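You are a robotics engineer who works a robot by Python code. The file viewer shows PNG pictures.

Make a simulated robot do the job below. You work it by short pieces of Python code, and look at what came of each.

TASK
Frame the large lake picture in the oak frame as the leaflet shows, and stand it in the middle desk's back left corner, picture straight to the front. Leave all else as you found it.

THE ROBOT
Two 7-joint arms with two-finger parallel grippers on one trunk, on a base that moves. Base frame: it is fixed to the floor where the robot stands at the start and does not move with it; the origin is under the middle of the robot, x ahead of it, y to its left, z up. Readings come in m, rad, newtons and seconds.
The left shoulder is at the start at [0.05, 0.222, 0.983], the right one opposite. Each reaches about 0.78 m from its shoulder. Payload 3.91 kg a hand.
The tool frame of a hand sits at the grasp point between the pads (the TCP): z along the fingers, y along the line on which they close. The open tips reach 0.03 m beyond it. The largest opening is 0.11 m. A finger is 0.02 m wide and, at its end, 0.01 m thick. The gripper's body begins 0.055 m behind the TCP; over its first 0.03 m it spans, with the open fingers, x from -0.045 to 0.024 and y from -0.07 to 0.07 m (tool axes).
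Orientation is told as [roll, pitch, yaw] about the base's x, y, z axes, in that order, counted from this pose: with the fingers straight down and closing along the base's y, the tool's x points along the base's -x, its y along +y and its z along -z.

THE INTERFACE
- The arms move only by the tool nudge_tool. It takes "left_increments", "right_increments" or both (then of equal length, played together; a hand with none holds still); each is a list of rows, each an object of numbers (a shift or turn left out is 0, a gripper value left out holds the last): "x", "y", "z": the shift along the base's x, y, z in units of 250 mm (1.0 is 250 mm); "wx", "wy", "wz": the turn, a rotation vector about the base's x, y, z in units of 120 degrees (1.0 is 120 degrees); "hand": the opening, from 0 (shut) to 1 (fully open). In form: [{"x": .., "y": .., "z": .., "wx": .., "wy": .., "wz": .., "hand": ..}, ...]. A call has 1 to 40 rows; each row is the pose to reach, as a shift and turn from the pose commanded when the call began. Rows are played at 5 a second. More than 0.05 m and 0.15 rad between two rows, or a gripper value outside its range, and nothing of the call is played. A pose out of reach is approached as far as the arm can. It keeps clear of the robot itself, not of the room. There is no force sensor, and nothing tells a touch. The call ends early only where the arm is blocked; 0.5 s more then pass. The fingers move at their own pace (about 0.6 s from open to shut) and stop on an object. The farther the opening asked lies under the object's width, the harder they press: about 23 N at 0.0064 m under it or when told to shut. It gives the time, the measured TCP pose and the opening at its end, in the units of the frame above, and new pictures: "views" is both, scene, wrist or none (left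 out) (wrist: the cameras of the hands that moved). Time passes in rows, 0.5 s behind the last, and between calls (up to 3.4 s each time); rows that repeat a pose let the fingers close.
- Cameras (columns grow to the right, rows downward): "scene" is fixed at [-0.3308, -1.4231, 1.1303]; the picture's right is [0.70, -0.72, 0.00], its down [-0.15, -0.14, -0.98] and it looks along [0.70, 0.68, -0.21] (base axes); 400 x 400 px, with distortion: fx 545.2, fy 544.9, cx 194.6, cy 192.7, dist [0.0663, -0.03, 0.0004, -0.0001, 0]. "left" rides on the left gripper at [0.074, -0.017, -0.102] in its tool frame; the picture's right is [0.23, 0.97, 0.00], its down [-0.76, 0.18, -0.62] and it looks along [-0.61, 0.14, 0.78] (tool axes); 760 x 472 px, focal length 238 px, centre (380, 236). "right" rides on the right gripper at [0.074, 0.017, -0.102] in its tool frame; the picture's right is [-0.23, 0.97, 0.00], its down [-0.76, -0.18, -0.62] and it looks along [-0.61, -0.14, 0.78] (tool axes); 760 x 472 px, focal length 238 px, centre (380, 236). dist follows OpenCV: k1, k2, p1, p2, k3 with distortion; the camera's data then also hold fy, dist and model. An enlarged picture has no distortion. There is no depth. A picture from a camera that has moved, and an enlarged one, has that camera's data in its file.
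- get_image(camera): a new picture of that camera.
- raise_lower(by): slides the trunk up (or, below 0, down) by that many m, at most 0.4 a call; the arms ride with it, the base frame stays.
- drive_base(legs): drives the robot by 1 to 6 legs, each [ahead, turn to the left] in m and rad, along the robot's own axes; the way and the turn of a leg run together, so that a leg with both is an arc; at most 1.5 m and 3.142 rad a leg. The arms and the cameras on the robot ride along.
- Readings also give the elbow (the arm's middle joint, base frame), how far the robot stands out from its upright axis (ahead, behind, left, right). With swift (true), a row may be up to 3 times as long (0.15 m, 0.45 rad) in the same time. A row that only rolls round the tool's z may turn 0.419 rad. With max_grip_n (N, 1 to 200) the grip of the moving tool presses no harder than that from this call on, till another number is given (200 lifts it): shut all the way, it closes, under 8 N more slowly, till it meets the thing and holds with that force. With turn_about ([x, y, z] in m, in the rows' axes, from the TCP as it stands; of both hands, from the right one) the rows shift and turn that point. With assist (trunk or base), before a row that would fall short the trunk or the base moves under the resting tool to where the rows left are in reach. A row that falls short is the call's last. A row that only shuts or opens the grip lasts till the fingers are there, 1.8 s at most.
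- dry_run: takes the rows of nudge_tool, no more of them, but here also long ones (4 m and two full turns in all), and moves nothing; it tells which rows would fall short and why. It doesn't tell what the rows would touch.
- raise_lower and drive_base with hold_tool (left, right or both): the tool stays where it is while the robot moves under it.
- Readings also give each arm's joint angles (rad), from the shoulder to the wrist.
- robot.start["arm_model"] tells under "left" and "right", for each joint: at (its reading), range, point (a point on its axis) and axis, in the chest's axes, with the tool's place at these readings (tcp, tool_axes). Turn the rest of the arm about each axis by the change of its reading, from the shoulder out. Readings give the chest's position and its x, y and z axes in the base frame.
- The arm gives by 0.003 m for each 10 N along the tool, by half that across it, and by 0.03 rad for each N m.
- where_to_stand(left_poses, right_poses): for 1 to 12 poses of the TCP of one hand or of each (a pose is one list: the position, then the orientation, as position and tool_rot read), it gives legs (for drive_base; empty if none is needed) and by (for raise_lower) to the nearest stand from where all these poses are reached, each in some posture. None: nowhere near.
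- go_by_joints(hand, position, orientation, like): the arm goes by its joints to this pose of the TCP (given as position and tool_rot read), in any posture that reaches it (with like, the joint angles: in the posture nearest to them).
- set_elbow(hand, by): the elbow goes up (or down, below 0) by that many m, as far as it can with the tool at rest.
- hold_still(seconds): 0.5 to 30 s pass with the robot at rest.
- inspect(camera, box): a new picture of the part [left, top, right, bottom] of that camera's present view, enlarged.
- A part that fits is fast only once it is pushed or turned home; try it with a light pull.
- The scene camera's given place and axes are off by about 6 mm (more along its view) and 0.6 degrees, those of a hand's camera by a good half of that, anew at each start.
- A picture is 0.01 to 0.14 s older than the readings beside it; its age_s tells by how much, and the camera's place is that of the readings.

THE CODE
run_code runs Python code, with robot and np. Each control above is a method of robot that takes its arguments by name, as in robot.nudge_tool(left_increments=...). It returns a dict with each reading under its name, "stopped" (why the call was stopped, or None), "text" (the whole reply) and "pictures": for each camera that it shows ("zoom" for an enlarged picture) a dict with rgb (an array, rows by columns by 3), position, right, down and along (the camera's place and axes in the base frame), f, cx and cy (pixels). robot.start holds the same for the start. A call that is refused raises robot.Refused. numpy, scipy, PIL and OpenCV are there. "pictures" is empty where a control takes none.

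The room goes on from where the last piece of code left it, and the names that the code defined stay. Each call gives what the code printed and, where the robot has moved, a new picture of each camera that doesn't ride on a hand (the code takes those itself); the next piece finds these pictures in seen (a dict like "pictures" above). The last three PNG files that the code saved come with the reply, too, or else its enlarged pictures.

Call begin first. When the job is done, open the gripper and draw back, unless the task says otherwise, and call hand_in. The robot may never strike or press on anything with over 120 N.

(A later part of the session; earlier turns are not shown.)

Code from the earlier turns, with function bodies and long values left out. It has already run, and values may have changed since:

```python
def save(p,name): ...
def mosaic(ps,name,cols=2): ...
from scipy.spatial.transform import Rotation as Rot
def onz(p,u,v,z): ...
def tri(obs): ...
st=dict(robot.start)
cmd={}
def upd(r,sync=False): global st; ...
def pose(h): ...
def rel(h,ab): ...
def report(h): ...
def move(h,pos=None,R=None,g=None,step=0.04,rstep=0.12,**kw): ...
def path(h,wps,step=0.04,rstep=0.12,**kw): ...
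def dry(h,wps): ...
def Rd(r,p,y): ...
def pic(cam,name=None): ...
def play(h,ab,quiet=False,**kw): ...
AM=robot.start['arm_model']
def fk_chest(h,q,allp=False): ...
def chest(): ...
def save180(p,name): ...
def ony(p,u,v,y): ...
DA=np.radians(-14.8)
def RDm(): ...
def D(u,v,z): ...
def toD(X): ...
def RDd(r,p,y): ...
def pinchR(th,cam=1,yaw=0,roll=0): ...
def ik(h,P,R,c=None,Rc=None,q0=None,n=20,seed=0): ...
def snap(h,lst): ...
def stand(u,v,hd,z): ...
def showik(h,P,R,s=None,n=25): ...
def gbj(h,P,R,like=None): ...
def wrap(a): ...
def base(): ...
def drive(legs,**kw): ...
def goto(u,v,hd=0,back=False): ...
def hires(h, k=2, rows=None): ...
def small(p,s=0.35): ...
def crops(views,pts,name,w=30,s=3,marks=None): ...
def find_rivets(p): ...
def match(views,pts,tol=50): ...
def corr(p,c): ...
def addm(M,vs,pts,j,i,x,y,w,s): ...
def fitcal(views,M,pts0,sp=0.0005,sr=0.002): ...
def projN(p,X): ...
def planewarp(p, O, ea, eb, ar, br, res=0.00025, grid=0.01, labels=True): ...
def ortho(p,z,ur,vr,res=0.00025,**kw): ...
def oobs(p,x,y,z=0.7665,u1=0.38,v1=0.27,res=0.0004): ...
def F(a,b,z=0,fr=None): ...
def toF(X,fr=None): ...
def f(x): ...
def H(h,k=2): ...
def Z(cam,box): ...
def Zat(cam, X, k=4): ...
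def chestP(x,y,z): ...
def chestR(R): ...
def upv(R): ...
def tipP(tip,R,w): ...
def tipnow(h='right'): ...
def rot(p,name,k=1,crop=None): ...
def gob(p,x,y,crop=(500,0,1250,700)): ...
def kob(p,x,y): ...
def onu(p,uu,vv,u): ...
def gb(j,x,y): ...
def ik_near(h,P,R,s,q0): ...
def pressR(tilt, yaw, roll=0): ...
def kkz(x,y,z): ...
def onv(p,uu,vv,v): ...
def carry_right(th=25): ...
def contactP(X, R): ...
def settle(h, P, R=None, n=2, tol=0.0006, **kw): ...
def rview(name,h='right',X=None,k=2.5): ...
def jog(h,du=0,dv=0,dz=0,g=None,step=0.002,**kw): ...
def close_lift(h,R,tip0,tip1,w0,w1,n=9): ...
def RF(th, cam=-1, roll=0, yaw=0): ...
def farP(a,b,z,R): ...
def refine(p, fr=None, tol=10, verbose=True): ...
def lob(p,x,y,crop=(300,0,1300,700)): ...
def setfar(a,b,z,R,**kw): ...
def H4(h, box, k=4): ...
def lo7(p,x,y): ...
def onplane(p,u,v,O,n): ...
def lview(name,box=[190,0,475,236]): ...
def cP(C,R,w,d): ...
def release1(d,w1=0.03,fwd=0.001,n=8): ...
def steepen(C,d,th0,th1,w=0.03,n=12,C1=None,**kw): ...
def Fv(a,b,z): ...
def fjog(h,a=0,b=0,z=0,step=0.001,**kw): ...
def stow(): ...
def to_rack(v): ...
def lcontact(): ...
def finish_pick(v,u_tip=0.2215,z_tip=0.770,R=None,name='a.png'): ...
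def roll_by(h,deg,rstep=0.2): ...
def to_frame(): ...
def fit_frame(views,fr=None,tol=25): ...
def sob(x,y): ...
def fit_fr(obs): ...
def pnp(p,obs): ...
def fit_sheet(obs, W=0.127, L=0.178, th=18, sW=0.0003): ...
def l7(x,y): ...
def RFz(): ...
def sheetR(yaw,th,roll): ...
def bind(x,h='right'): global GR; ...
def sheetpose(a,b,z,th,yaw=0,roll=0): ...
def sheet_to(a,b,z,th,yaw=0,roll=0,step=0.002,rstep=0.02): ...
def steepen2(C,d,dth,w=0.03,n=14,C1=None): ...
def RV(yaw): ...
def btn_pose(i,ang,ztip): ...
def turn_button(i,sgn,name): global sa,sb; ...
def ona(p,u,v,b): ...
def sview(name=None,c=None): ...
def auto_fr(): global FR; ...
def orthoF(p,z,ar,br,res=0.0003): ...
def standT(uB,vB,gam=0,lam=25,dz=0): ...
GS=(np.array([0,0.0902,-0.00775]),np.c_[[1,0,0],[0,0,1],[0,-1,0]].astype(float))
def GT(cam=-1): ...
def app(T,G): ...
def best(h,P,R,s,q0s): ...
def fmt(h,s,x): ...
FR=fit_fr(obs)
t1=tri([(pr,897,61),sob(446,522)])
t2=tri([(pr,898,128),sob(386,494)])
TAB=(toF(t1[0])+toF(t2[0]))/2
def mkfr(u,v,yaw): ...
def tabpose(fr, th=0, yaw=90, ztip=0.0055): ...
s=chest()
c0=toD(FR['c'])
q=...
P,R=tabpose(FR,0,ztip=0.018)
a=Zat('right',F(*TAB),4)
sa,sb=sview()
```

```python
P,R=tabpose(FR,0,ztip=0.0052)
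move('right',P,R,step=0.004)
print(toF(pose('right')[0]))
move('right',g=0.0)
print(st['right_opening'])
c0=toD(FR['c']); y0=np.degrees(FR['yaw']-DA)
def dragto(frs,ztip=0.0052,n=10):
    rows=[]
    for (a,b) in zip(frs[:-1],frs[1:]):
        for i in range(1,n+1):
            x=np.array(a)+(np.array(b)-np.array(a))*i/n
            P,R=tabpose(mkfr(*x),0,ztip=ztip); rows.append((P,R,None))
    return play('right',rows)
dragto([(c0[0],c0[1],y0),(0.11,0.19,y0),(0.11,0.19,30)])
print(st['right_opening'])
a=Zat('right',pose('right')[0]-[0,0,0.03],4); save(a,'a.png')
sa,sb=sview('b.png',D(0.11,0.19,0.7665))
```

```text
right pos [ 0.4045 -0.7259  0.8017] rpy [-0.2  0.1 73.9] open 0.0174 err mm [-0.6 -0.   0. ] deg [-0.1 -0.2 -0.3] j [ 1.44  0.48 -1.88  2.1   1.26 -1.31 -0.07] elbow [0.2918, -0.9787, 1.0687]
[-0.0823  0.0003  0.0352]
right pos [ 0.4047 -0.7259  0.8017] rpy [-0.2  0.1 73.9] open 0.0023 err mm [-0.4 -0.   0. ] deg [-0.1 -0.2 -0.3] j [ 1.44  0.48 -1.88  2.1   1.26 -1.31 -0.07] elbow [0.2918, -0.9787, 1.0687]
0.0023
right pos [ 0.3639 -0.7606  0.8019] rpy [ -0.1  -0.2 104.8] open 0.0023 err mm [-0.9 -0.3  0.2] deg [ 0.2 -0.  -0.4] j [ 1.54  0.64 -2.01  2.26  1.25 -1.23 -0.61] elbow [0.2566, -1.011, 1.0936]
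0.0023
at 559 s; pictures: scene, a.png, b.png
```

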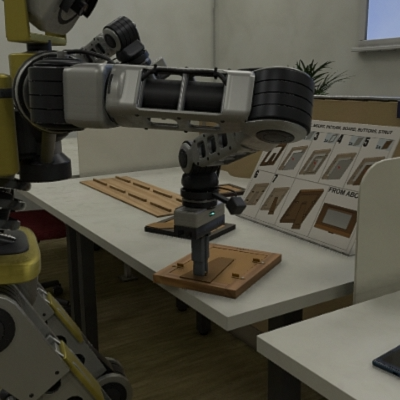

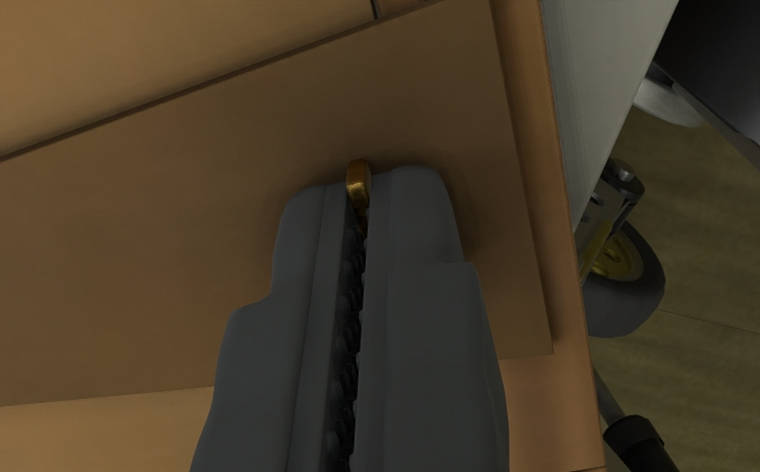

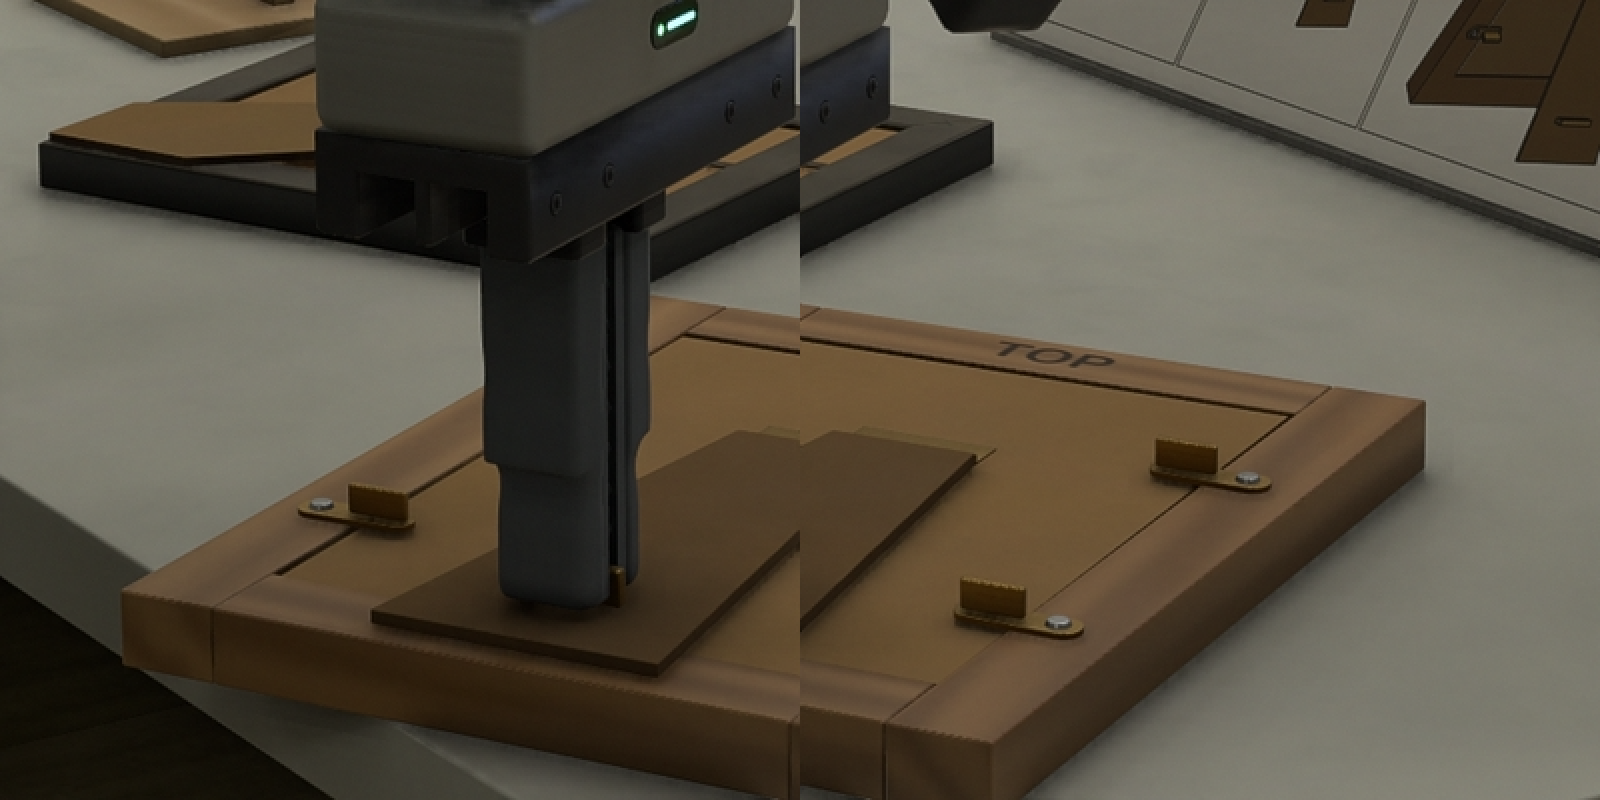

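```python
dragto([(0.11,0.19,30),(0.10,0.19,60),(0.085,0.19,90)])
dragto([(0.085,0.19,90),(0.05,0.19,90)])
print(st['right_opening'])
FR=mkfr(0.05,0.19,90)
a=Zat('right',pose('right')[0]-[0,0,0.03],4); save(a,'a.png')
sa,sb=sview('b.png')
```

```text
right pos [ 0.398  -0.8126  0.801 ] rpy [  0.   -0.2 164.9] open 0.0023 err mm [-0.3 -0.7 -0.7] deg [ 0.1  0.2 -0.3] j [ 1.64  0.7  -2.1   2.1   1.36 -1.13 -1.89] elbow [0.2368, -1.0193, 1.118]
right pos [ 0.3645 -0.8043  0.8014] rpy [  0.   -0.1 164.8] open 0.0023 err mm [ 0.  -1.3 -0.3] deg [ 0.   0.1 -0.4] j [ 1.63  0.75 -2.12  2.23  1.28 -1.14 -1.79] elbow [0.2255, -1.0255, 1.1175]
0.0023
at 566 s; pictures: scene, a.png, b.png
```

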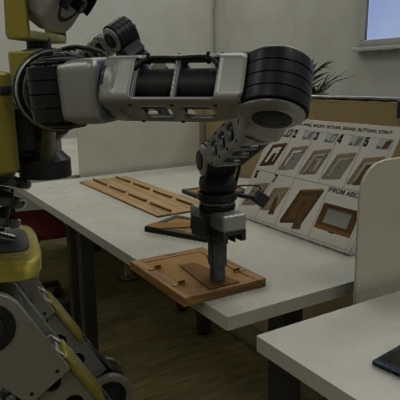

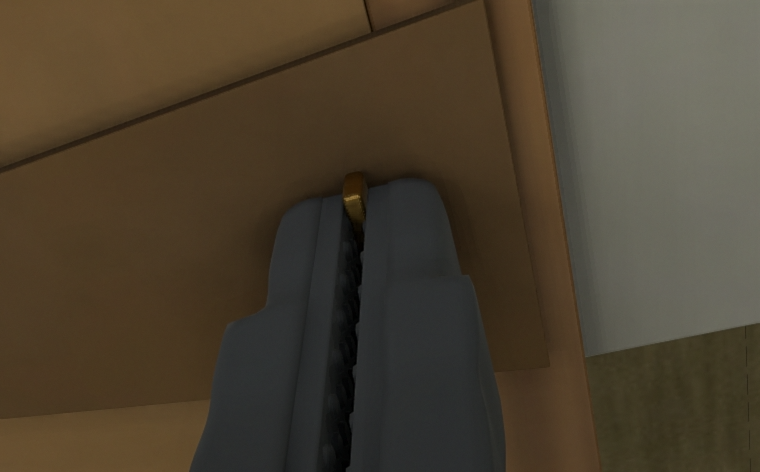

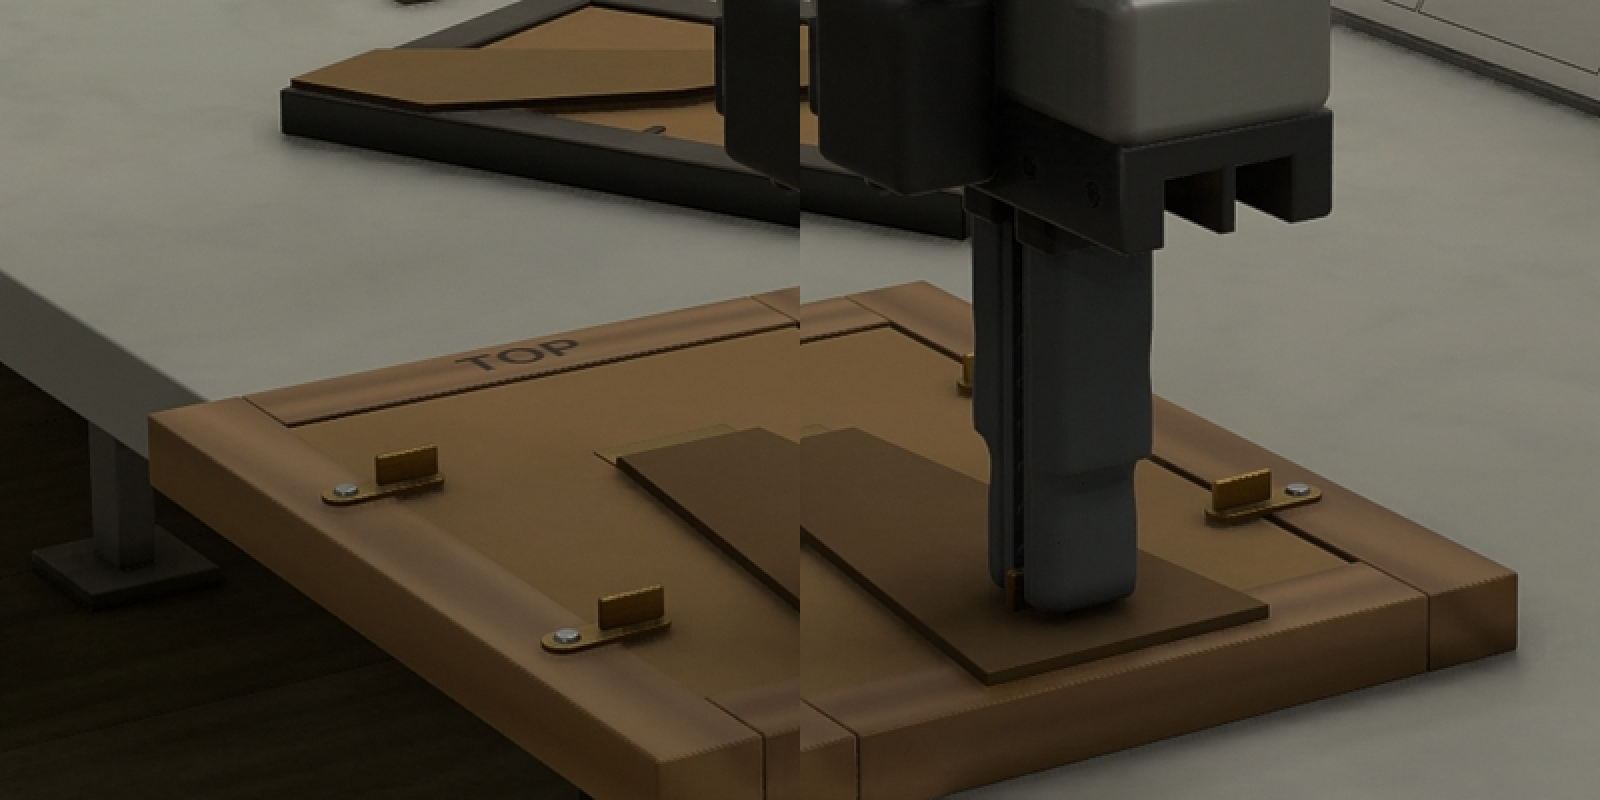

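```python
import cv2
obs=[('vFL',sob(345,490)),('vNL',sob(567,636)),('vNR',sob(1297,490)),('oFL',sob(149,415)),('oNL',sob(659,763)),('oNR',sob(1517,572)),('oFR',sob(925,281))]
FRm=fit_fr(obs)
ref_a,ref_b=sa,sb
def shift(pa,pb,x,y,w=22,s=16):
    A=cv2.cvtColor(np.asarray(pa['rgb']).astype(np.uint8),cv2.COLOR_RGB2GRAY); B=cv2.cvtColor(np.asarray(pb['rgb']).astype(np.uint8),cv2.COLOR_RGB2GRAY)
    y0,y1,x0,x1=max(y-w,0),min(y+w,A.shape[0]),max(x-w,0),min(x+w,A.shape[1])
    Y0,Y1,X0,X1=max(y0-s,0),min(y1+s,A.shape[0]),max(x0-s,0),min(x1+s,A.shape[1])
    m=cv2.matchTemplate(B[Y0:Y1,X0:X1],A[y0:y1,x0:x1],cv2.TM_CCOEFF_NORMED); j,i=np.unravel_index(m.argmax(),m.shape)
    return (int(i+X0-x0),int(j+Y0-y0),round(float(m.max()),2))
TH=0
def open_to(th):
    global TH,sa,sb
    n=max(1,int(np.ceil(abs(th-TH)/1.5)))
    play('right',[tabpose(FR,TH+(th-TH)*i/n,ztip=0.0052)+(None,) for i in range(1,n+1)]); TH=th
    sa,sb=sview()
    print('th',th,'oNR',shift(ref_b,sb,(1505-800)//2,600//2),'vNL',shift(ref_a,sa,600//2,625//2),'vFL',shift(ref_a,sa,375//2,480//2),'open',st['right_opening'])
for th in (10,20): open_to(th)
mosaic([small(sa,2),small(sb,2)],'b.png')
a=Zat('right',pose('right')[0]+0.03*pose('right')[1][:,2],4); save(a,'a.png')
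```

```text
frame centre [0.0505 0.1896 0.7665] yaw 89.46 res 1.42
right pos [ 0.3664 -0.7964  0.8194] rpy [ 10.   -0.2 164.9] open 0.0023 err mm [ 0.  -0.6 -0.9] deg [ 0.1  0.2 -0.3] j [ 1.68  0.59 -2.1   2.24  1.32 -1.32 -1.66] elbow [0.2658, -1.004, 1.1285]
th 10 oNR (-4, 0, 1.0) vNL (-4, 1, 0.98) vFL (-5, 1, 0.98) open 0.0023
right pos [ 0.3692 -0.7854  0.8372] rpy [ 19.9   0.2 165.1] open 0.0023 err mm [ 0.1  0.2 -0. ] deg [ 0.  -0.2 -0.1] j [ 1.73  0.42 -2.09  2.21  1.42 -1.47 -1.54] elbow [0.3051, -0.9698, 1.1455]
th 20 oNR (-4, 1, 0.99) vNL (-4, 2, 0.96) vFL (-5, 2, 0.96) open 0.0023
at 569 s; pictures: scene, b.png, a.png
```

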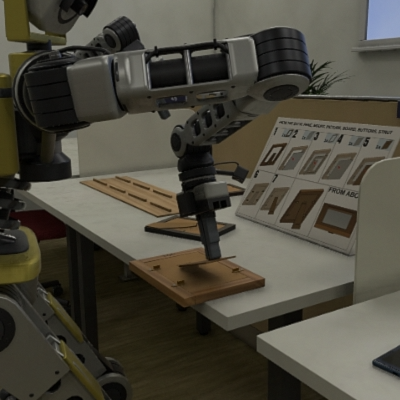

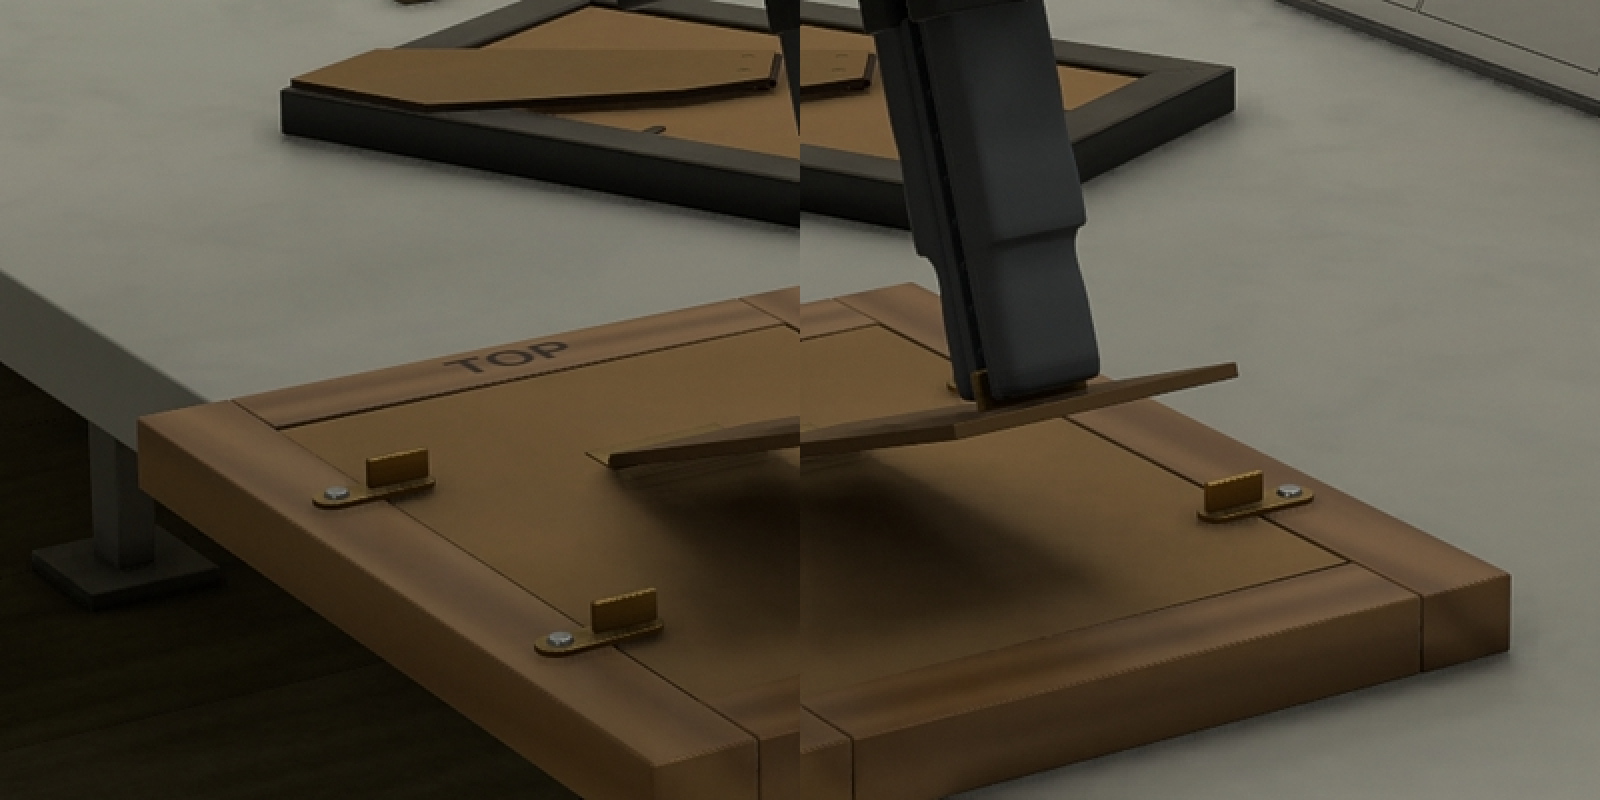

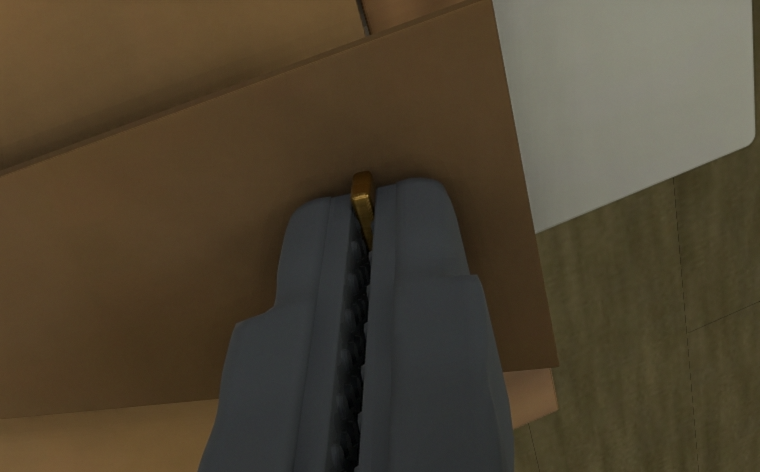

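```python
for th in (24,28,32,36,40,44):
    open_to(th)
    if shift(ref_b,sb,(1505-800)//2,600//2)[1]<-2: break
mosaic([small(sa,2),small(sb,2)],'b.png')
a=Zat('right',pose('right')[0]+0.03*pose('right')[1][:,2],4); save(a,'a.png')
```

```text
right pos [ 0.3694 -0.7808  0.8424] rpy [ 23.9  -0.2 165. ] open 0.0023 err mm [-0.9 -0.  -1.1] deg [ 0.1  0.2 -0.2] j [ 1.74  0.35 -2.09  2.18  1.46 -1.52 -1.52] elbow [0.321, -0.9568, 1.1476]
th 24 oNR (-4, 1, 0.99) vNL (-4, 2, 0.95) vFL (-5, 2, 0.95) open 0.0023
right pos [ 0.3708 -0.7749  0.8481] rpy [ 27.9   0.1 165. ] open 0.0023 err mm [-0.9  0.6 -1.2] deg [ 0.1 -0.1 -0.2] j [ 1.74  0.28 -2.08  2.16  1.5  -1.58 -1.48] elbow [0.3341, -0.9392, 1.1534]
th 28 oNR (-4, 1, 0.99) vNL (-4, 2, 0.96) vFL (-5, 2, 0.97) open 0.0023
right pos [ 0.3731 -0.7697  0.8547] rpy [ 31.9  -0.1 165.1] open 0.0023 err mm [-0.1  0.2 -0.1] deg [ 0.2  0.1 -0.1] j [ 1.75  0.22 -2.07  2.12  1.54 -1.64 -1.46] elbow [0.3442, -0.9217, 1.1487]
th 32 oNR (-4, 1, 0.99) vNL (-4, 2, 0.92) vFL (-5, 2, 0.93) open 0.0023
right pos [ 0.3741 -0.7639  0.8599] rpy [ 36.    0.1 165.1] open 0.0023 err mm [-0.7 -0.   0. ] deg [-0.1 -0.1 -0.1] j [ 1.75  0.14 -2.07  2.08  1.58 -1.7  -1.44] elbow [0.3533, -0.9027, 1.1545]
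th 36 oNR (-4, -10, 0.99) vNL (-4, -7, 0.89) vFL (-6, -2, 0.97) open 0.0023
at 573 s; pictures: scene, b.png, a.png
```

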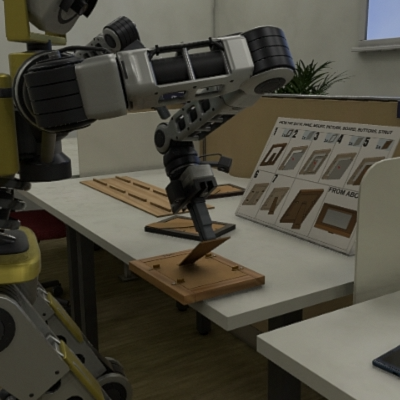

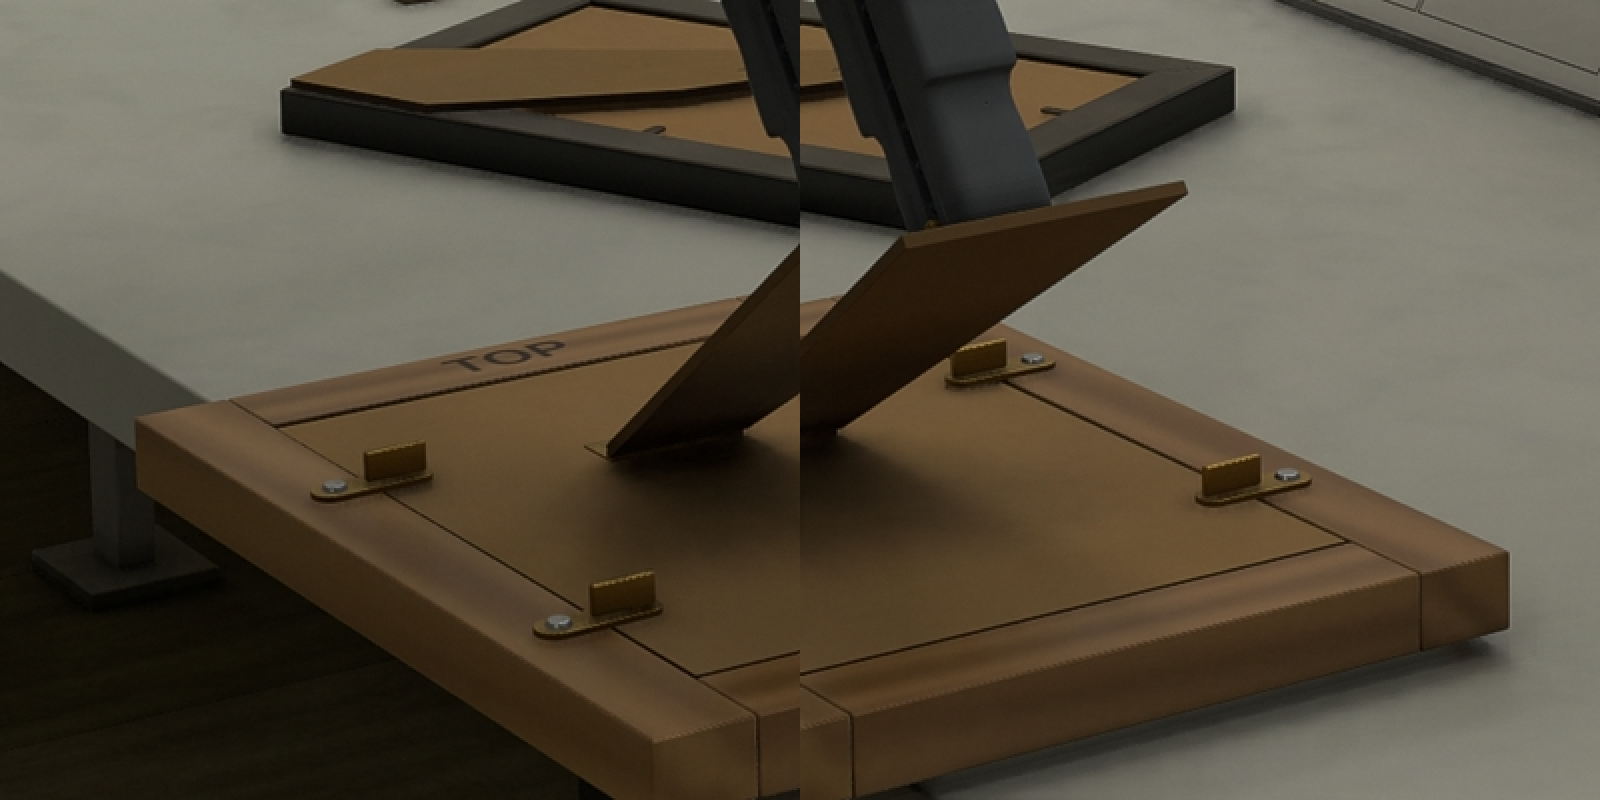

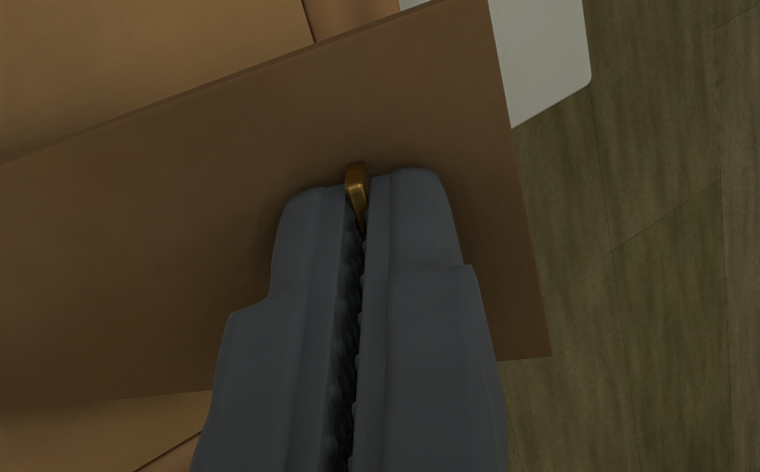

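```python
open_to(34.4)
for th in (34.0,33.7,33.4):
    if shift(ref_b,sb,(1505-800)//2,600//2)[1]>=0: break
    open_to(th)
s1a,s1b=sa,sb
move('right',g=0.014)
sa,sb=sview()
print('foot',shift(s1b,sb,(1170-800)//2,190//2))
P,R=cmd['right']
move('right',P-0.03*R[:,2],step=0.006)
sa,sb=sview('b.png')
print('foot',shift(s1b,sb,(1170-800)//2,190//2))
```

```text
right pos [ 0.3731 -0.7658  0.8579] rpy [ 34.5  -0.1 165.2] open 0.0023 err mm [-1.1  0.5 -0. ] deg [-0.1  0.1 -0. ] j [ 1.74  0.17 -2.07  2.1   1.57 -1.68 -1.44] elbow [0.3516, -0.9073, 1.15]
th 34.4 oNR (-4, -1, 0.99) vNL (-4, 1, 0.87) vFL (-5, 1, 0.96) open 0.0023
right pos [ 0.3729 -0.7661  0.8574] rpy [ 34.1   0.  165.1] open 0.0023 err mm [-1.1  0.8 -0. ] deg [-0.1  0.  -0.1] j [ 1.74  0.18 -2.07  2.1   1.56 -1.67 -1.44] elbow [0.3501, -0.9098, 1.1499]
th 34.0 oNR (-4, 0, 1.0) vNL (-4, 2, 0.91) vFL (-5, 2, 0.96) open 0.0023
right pos [ 0.3732 -0.7655  0.8572] rpy [ 34.1  -0.1 165.1] open 0.0144 err mm [-0.8  1.4 -0.2] deg [-0.1  0.1 -0.1] j [ 1.75  0.18 -2.07  2.1   1.56 -1.67 -1.44] elbow [0.351, -0.9134, 1.1516]
foot (2, 4, 0.94)
right pos [ 0.3768 -0.7504  0.8829] rpy [ 34.1  -0.1 165. ] open 0.0144 err mm [-1.5  0.3  0.6] deg [-0.1  0.1 -0.2] j [ 1.78  0.14 -2.    2.09  1.64 -1.72 -1.44] elbow [0.3542, -0.9035, 1.1645]
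foot (1, 5, 0.94)
at 576 s; pictures: scene, b.png
```

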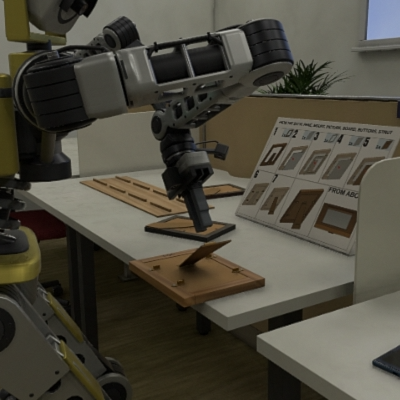

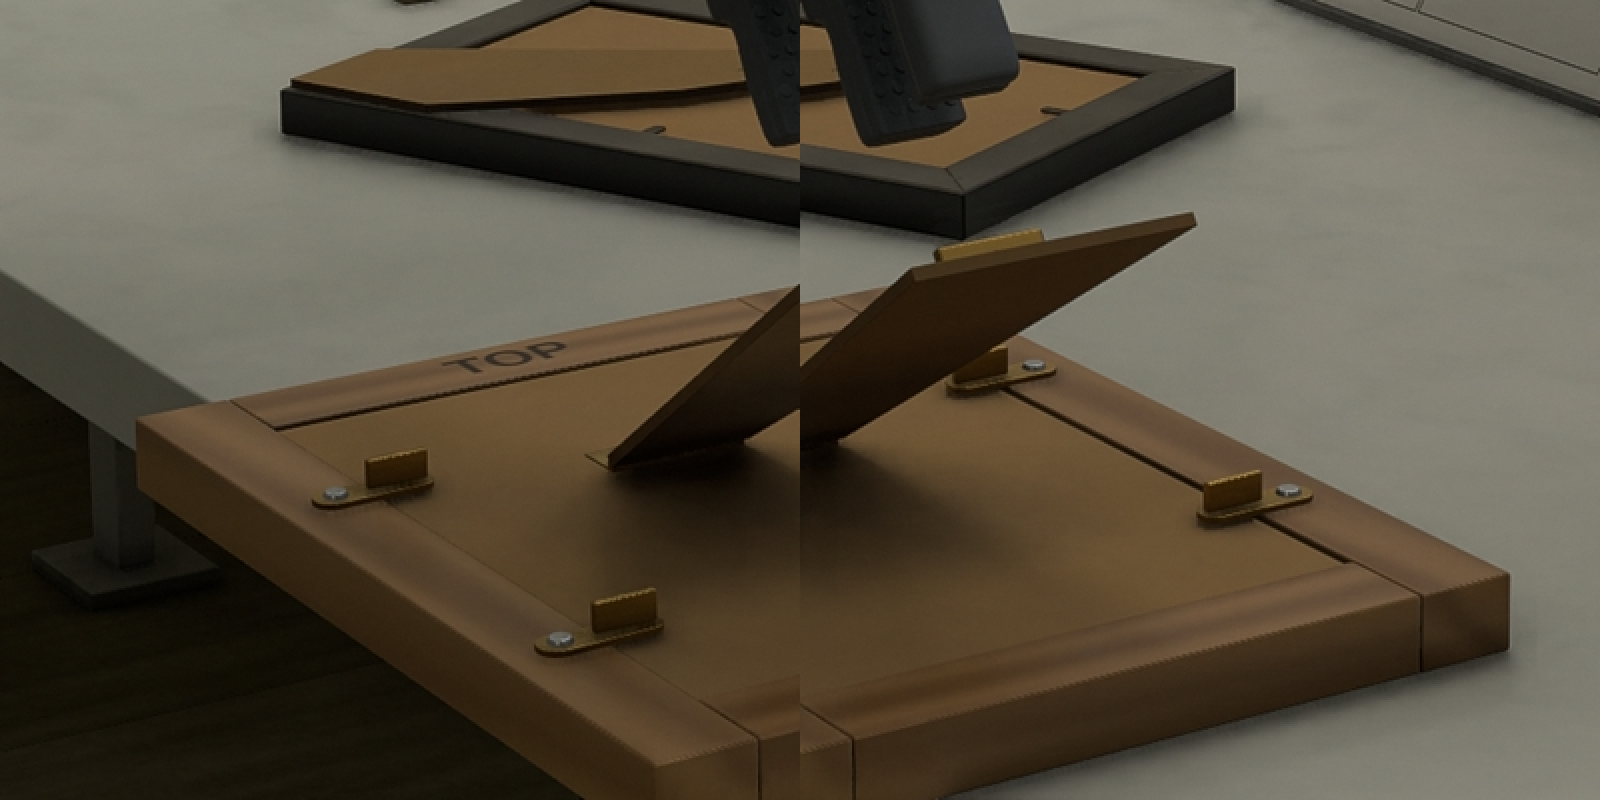

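```python
s2a,s2b=sa,sb
obs=[('vFL',sob(335,493)),('vNL',sob(560,638)),('vNR',sob(1288,490)),('vFR',sob(1034,366)),('oFL',sob(136,419)),('oNL',sob(655,767)),('oNR',sob(1509,573))]
FR=fit_fr(obs)
move('right',F(-0.02,-0.02,0.19),RV(90),g=0.06,step=0.02)
pr=H('right'); save(pr,'a.png')
sa,sb=sview()
print('foot',shift(s2b,sb,(1170-800)//2,225//2))
```

```text
frame centre [0.0481 0.1895 0.7665] yaw 90.0 res 1.15
right pos [ 0.3965 -0.7479  0.9567] rpy [ -0.2   0.1 165.1] open 0.0606 err mm [-1.7  0.6  0.2] deg [ 0.2 -0.1 -0.1] j [ 1.84  0.61 -1.7   2.22  1.77 -1.46 -1.75] elbow [0.2554, -1.0003, 1.1751]
foot (3, -1, 0.99)
at 578 s; pictures: scene, a.png
```

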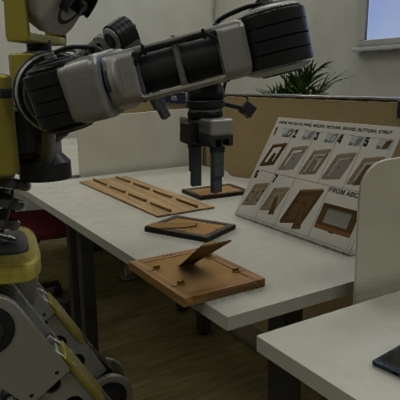

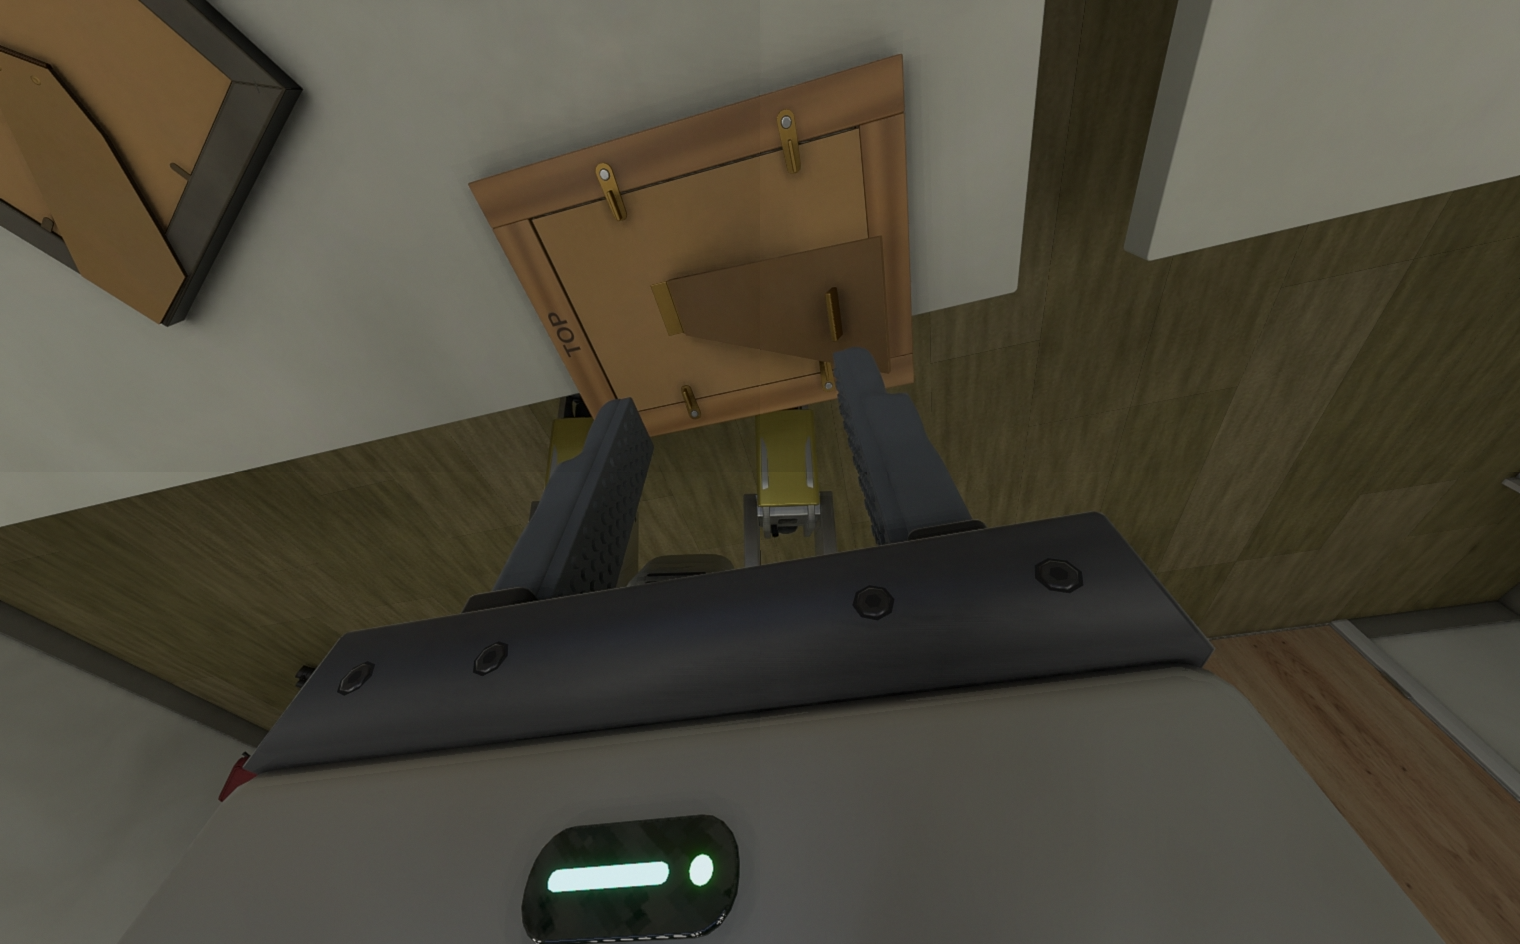

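```python
sa,sb=s2a,s2b
obs+= [('vFR',(pr,604,174)),('vNR',(pr,786,121)),('vFL',(pr,694,414)),('vNL',(pr,829,386)),('oFR',(pr,469,184)),('oNR',(pr,902,55)),('oNL',(pr,914,382))]
FR=fit_fr(obs)
for A,B in [((881,237),(1193,212)),((889,371),(912,267))]:
    X,e=tri([(pr,*A),sob(*B)]); print(toF(X).round(4),e)
for uv in [(914,315),(1016,291),(578,394),(0,526)]: print(toD(onz(pr,*uv,0.751)).round(4))
print(toF(onz(pr,668,281,0.7665+0.003)),toF(onz(pr,683,333,0.7665+0.003)))
```

```text
frame centre [0.0486 0.1896 0.7665] yaw 89.95 res 2.5
[-0.0825 -0.0312  0.0758] [0.0006327556326381834, 0.0006327556326383618]
[-0.0819  0.0317  0.0753] [0.0009082821726939241, 0.0009082821726937786]
[0.0031 0.0723 0.751 ]
[0.0038 0.0089 0.751 ]
[0.0006 0.3115 0.751 ]
[-0.0018  0.8705  0.751 ]
[ 0.0265 -0.0167  0.003 ] [0.0283 0.0153 0.003 ]
at 578 s; pictures: none, as the robot has not moved
```

```python
for uv in [(1215,636),(1335,622),(1510,603),(260,750),(10,625)]: print('floor',toD(onz(pr,*uv,0.0)).round(2))
LAM=21.0
Tflat=(FR['c'],RFz())
Pg,Rg=app(Tflat,GS); print(toD(Pg),RDm().T@Rg)
for (u,v,hd,z) in [(-0.62,0.45,0,1.0),(-0.68,0.42,0,1.0),(-0.62,0.55,0,1.0),(-0.55,0.65,0,1.0),(-0.62,0.45,0,1.1)]:
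    s=stand(u,v,hd,z); print('stand',u,v,hd,z)
    sol=showik('right',Pg,Rg,s,n=12)
```

```text
floor [-1.94 -1.24  0.  ]
floor [-1.95 -1.67  0.  ]
floor [-1.97 -2.25  0.  ]
floor [-1.9   3.32  0.  ]
floor [-0.75  3.24  0.  ]
[-0.0416  0.1896  0.7587] [[ 0.0009  0.      1.    ]
 [ 1.      0.     -0.0009]
 [ 0.      1.      0.    ]]
stand -0.62 0.45 0 1.0
  q [ 1.07  0.92 -1.73  1.7  -0.77 -1.   -2.54] elbow [-0.4  0.   0.9] margin 0.46
  q [ 0.14  0.38 -0.23  1.7  -0.6  -0.32  2.55] elbow [-0.51  0.12  0.73] margin 0.45
  q [ 0.98  0.92 -1.62  1.7  -0.79 -0.97 -2.59] elbow [-0.41  0.    0.89] margin 0.41
  q [ 0.14 -0.09  0.21  1.7  -2.5   0.33 -2.31] elbow [-0.51  0.25  0.71] margin 0.31
  q [ 0.14 -0.1   0.22  1.7  -2.49  0.33 -2.32] elbow [-0.51  0.25  0.71] margin 0.30
  q [ 1.46  0.79 -2.29  1.7   2.51  1.19  0.85] elbow [-0.35  0.03  0.96] margin 0.28
stand -0.68 0.42 0 1.0
  q [ 1.1   0.72 -1.68  1.45 -0.72 -0.91 -2.56] elbow [-0.42  0.02  0.89] margin 0.45
  q [ 0.98  0.72 -1.51  1.45 -0.76 -0.85 -2.64] elbow [-0.43  0.02  0.87] margin 0.36
  q [ 1.41  0.63 -2.18  1.44  2.58  1.07  0.84] elbow [-0.39  0.04  0.95] margin 0.28
  q [ 0.34 -0.15  0.2   1.44 -2.53  0.25 -2.37] elbow [-0.51  0.24  0.73] margin 0.25
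  q [ 0.34 -0.16  0.21  1.44 -2.52  0.26 -2.4 ] elbow [-0.51  0.24  0.73] margin 0.24
  q [ 0.41  0.4  -0.49  1.45 -0.85 -0.4   2.94] elbow [-0.5   0.09  0.75] margin 0.07
stand -0.62 0.55 0 1.0
  q [ 1.14  1.09 -1.82  1.59 -0.95 -0.84 -2.25] elbow [-0.43  0.07  0.93] margin 0.74
  q [ 0.93  1.1  -1.54  1.59 -0.99 -0.76 -2.33] elbow [-0.45  0.07  0.91] margin 0.68
  q [ 0.14  0.23  0.23  1.59 -2.14  0.31 -2.36] elbow [-0.51  0.26  0.72] margin 0.63
  q [ 0.13  0.31  0.15  1.59 -2.23  0.24 -2.18] elbow [-0.51  0.23  0.72] margin 0.63
  q [ 0.12  0.57 -0.11  1.59 -0.35 -0.14  2.5 ] elbow [-0.52  0.17  0.75] margin 0.50
  q [ 0.12  0.4   0.06  1.59 -2.48  0.17 -1.83] elbow [-0.52  0.21  0.73] margin 0.38
stand -0.55 0.65 0 1.0
  q [-0.1   1.16 -0.33  1.62 -1.55 -0.43 -2.01] elbow [-0.49  0.16  0.87] margin 0.89
  q [ 0.66  1.37 -1.36  1.62 -1.33 -0.73 -1.94] elbow [-0.45  0.14  0.94] margin 0.89
  q [ 0.75  1.38 -1.47  1.62 -1.32 -0.75 -1.94] elbow [-0.45  0.14  0.95] margin 0.89
  q [ 1.18  1.36 -1.98  1.62 -1.26 -0.83 -1.9 ] elbow [-0.43  0.14  0.96] margin 0.59
  q [ 0.1   0.17  0.66  1.62  1.36 -0.69  0.37] elbow [-0.46  0.37  0.71] margin 0.57
  q [ 1.25  1.36 -2.05  1.62  1.89  0.85  1.25] elbow [-0.43  0.14  0.97] margin 0.51
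stand -0.62 0.45 0 1.1
  q [ 0.85  0.74 -1.69  1.35 -1.01 -1.   -2.31] elbow [-0.4   0.04  0.94] margin 0.69
  q [ 0.79  0.74 -1.58  1.35 -1.05 -0.96 -2.35] elbow [-0.41  0.04  0.94] margin 0.66
  q [ 0.13  0.25 -0.19  1.35 -2.08 -0.19 -2.35] elbow [-0.51  0.16  0.82] margin 0.65
  q [ 0.13  0.24 -0.18  1.35 -2.13 -0.17 -2.32] elbow [-0.51  0.16  0.81] margin 0.64
  q [ 0.13  0.25 -0.2   1.35 -2.06 -0.19 -2.36] elbow [-0.51  0.16  0.82] margin 0.64
  q [ 0.14  0.27 -0.23  1.35 -2.   -0.21 -2.41] elbow [-0.51  0.15  0.82] margin 0.59
at 578 s; pictures: none, as the robot has not moved
```

```python
move('right',cmd['right'][0]+[0,0,0.04],g=0.05)
goto(-0.62,0.55,0,back=True)
upd(robot.raise_lower(by=1.05-chest()[0][2]),True)
report('left'); report('right')
print(toD(pose('left')[0]),toD(pose('right')[0]))
Pp=Pg+RDm()@np.array([-0.10,0,0.10])
sol=ik_near('right',Pp,Rg,chest(),[1.0,1.0,-1.7,1.5,-1.0,-0.85,-2.3]); print(fmt('right',chest(),sol))
sol2=ik_near('right',Pg,Rg,chest(),sol[0]); print(fmt('right',chest(),sol2))
```

```text
right pos [ 0.3952 -0.7489  0.9958] rpy [ -0.1   0.1 165.1] open 0.0504 err mm [-3.  -0.4 -0.7] deg [ 0.  -0.1 -0.1] j [ 1.93  0.62 -1.64  2.19  1.89 -1.52 -1.78] elbow [0.2474, -0.9999, 1.1943]
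base u,v,hd -0.619 0.55 -0.7 odo [-0.1646, -0.2051, -0.271] chest [-0.169, -0.2047, 1.1092] t 584.1
left pos [ 0.2158 -0.0499  1.0024] rpy [ 30.1   0.2 -94.5] open 0.0001 err mm [0. 0. 0.] deg [0. 0. 0.] j [ 1.85  1.25 -1.27  2.51  1.56 -1.77 -0.16] elbow [0.1137, 0.2335, 1.0861]
right pos [ 0.1101 -0.376   0.9383] rpy [ -0.1   0.  175.5] open 0.0504 err mm [0. 0. 0.] deg [0. 0. 0.] j [ 1.93  0.62 -1.64  2.19  1.89 -1.52 -1.78] elbow [0.0094, -0.648, 1.1357]
[-0.2866  0.7984  1.0024] [-0.3055  0.4561  0.9383]
[ 1.02  1.42 -1.7   2.06 -0.93 -0.9  -2.43] el[-0.52  0.04  1.01] wr[-0.33  0.19  0.86] m0.45
[ 0.96  0.99 -1.71  1.44 -1.08 -0.85 -2.16] el[-0.43  0.09  0.94] wr[-0.23  0.19  0.76] m0.84
at 585 s; pictures: scene
```

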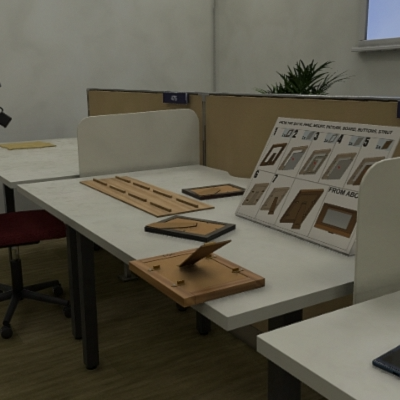

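```python
Pp=Pg+RDm()@np.array([-0.13,0.03,0.17])
sol=ik_near('right',Pp,Rg,chest(),[1.0,1.0,-1.7,1.5,-1.0,-0.85,-2.3]); print(fmt('right',chest(),sol))
gbj('right',Pp,Rg,like=sol[0])
move('right',Pg+RDm()@np.array([-0.10,0,0.0]),Rg,g=0.045,step=0.03)
move('right',Pg+RDm()@np.array([-0.045,0,0.0]),Rg,step=0.015)
print(toF(pose('right')[0]))
pr=H('right'); rot(pr,'a.png',1)
sa,sb=sview('b.png',F(0,0.05,0))
```

```text
[ 1.09  1.55 -1.62  2.35 -0.68 -0.91 -2.68] el[-0.55  0.03  1.04] wr[-0.36  0.22  0.93] m0.17
right pos [ 0.178  -0.6381  0.9289] rpy [  90.    -0.1 -105. ] open 0.0504 err mm [-1.2  0.7  0.2] deg [-0.1  0.  -0.2] j [ 1.26  1.56 -1.76  2.35 -0.66 -0.91 -2.7 ] elbow [-0.2397, -0.7274, 1.0311]
right pos [ 0.2005 -0.6765  0.7567] rpy [  90.    -0.1 -105. ] open 0.0454 err mm [-0. -1. -2.] deg [-0.1  0.  -0.2] j [ 0.97  1.2  -1.91  1.78 -1.1  -1.08 -2.21] elbow [-0.1525, -0.7202, 0.9685]
right pos [ 0.2556 -0.6921  0.7591] rpy [  90.    -0.1 -105. ] open 0.0454 err mm [ 1.9 -2.6  0.4] deg [-0.1  0.  -0.2] j [ 1.01  1.09 -1.86  1.61 -1.06 -0.97 -2.18] elbow [-0.1206, -0.7121, 0.9614]
[-0.002   0.1327 -0.0074]
at 593 s; pictures: scene, a.png, b.png
```

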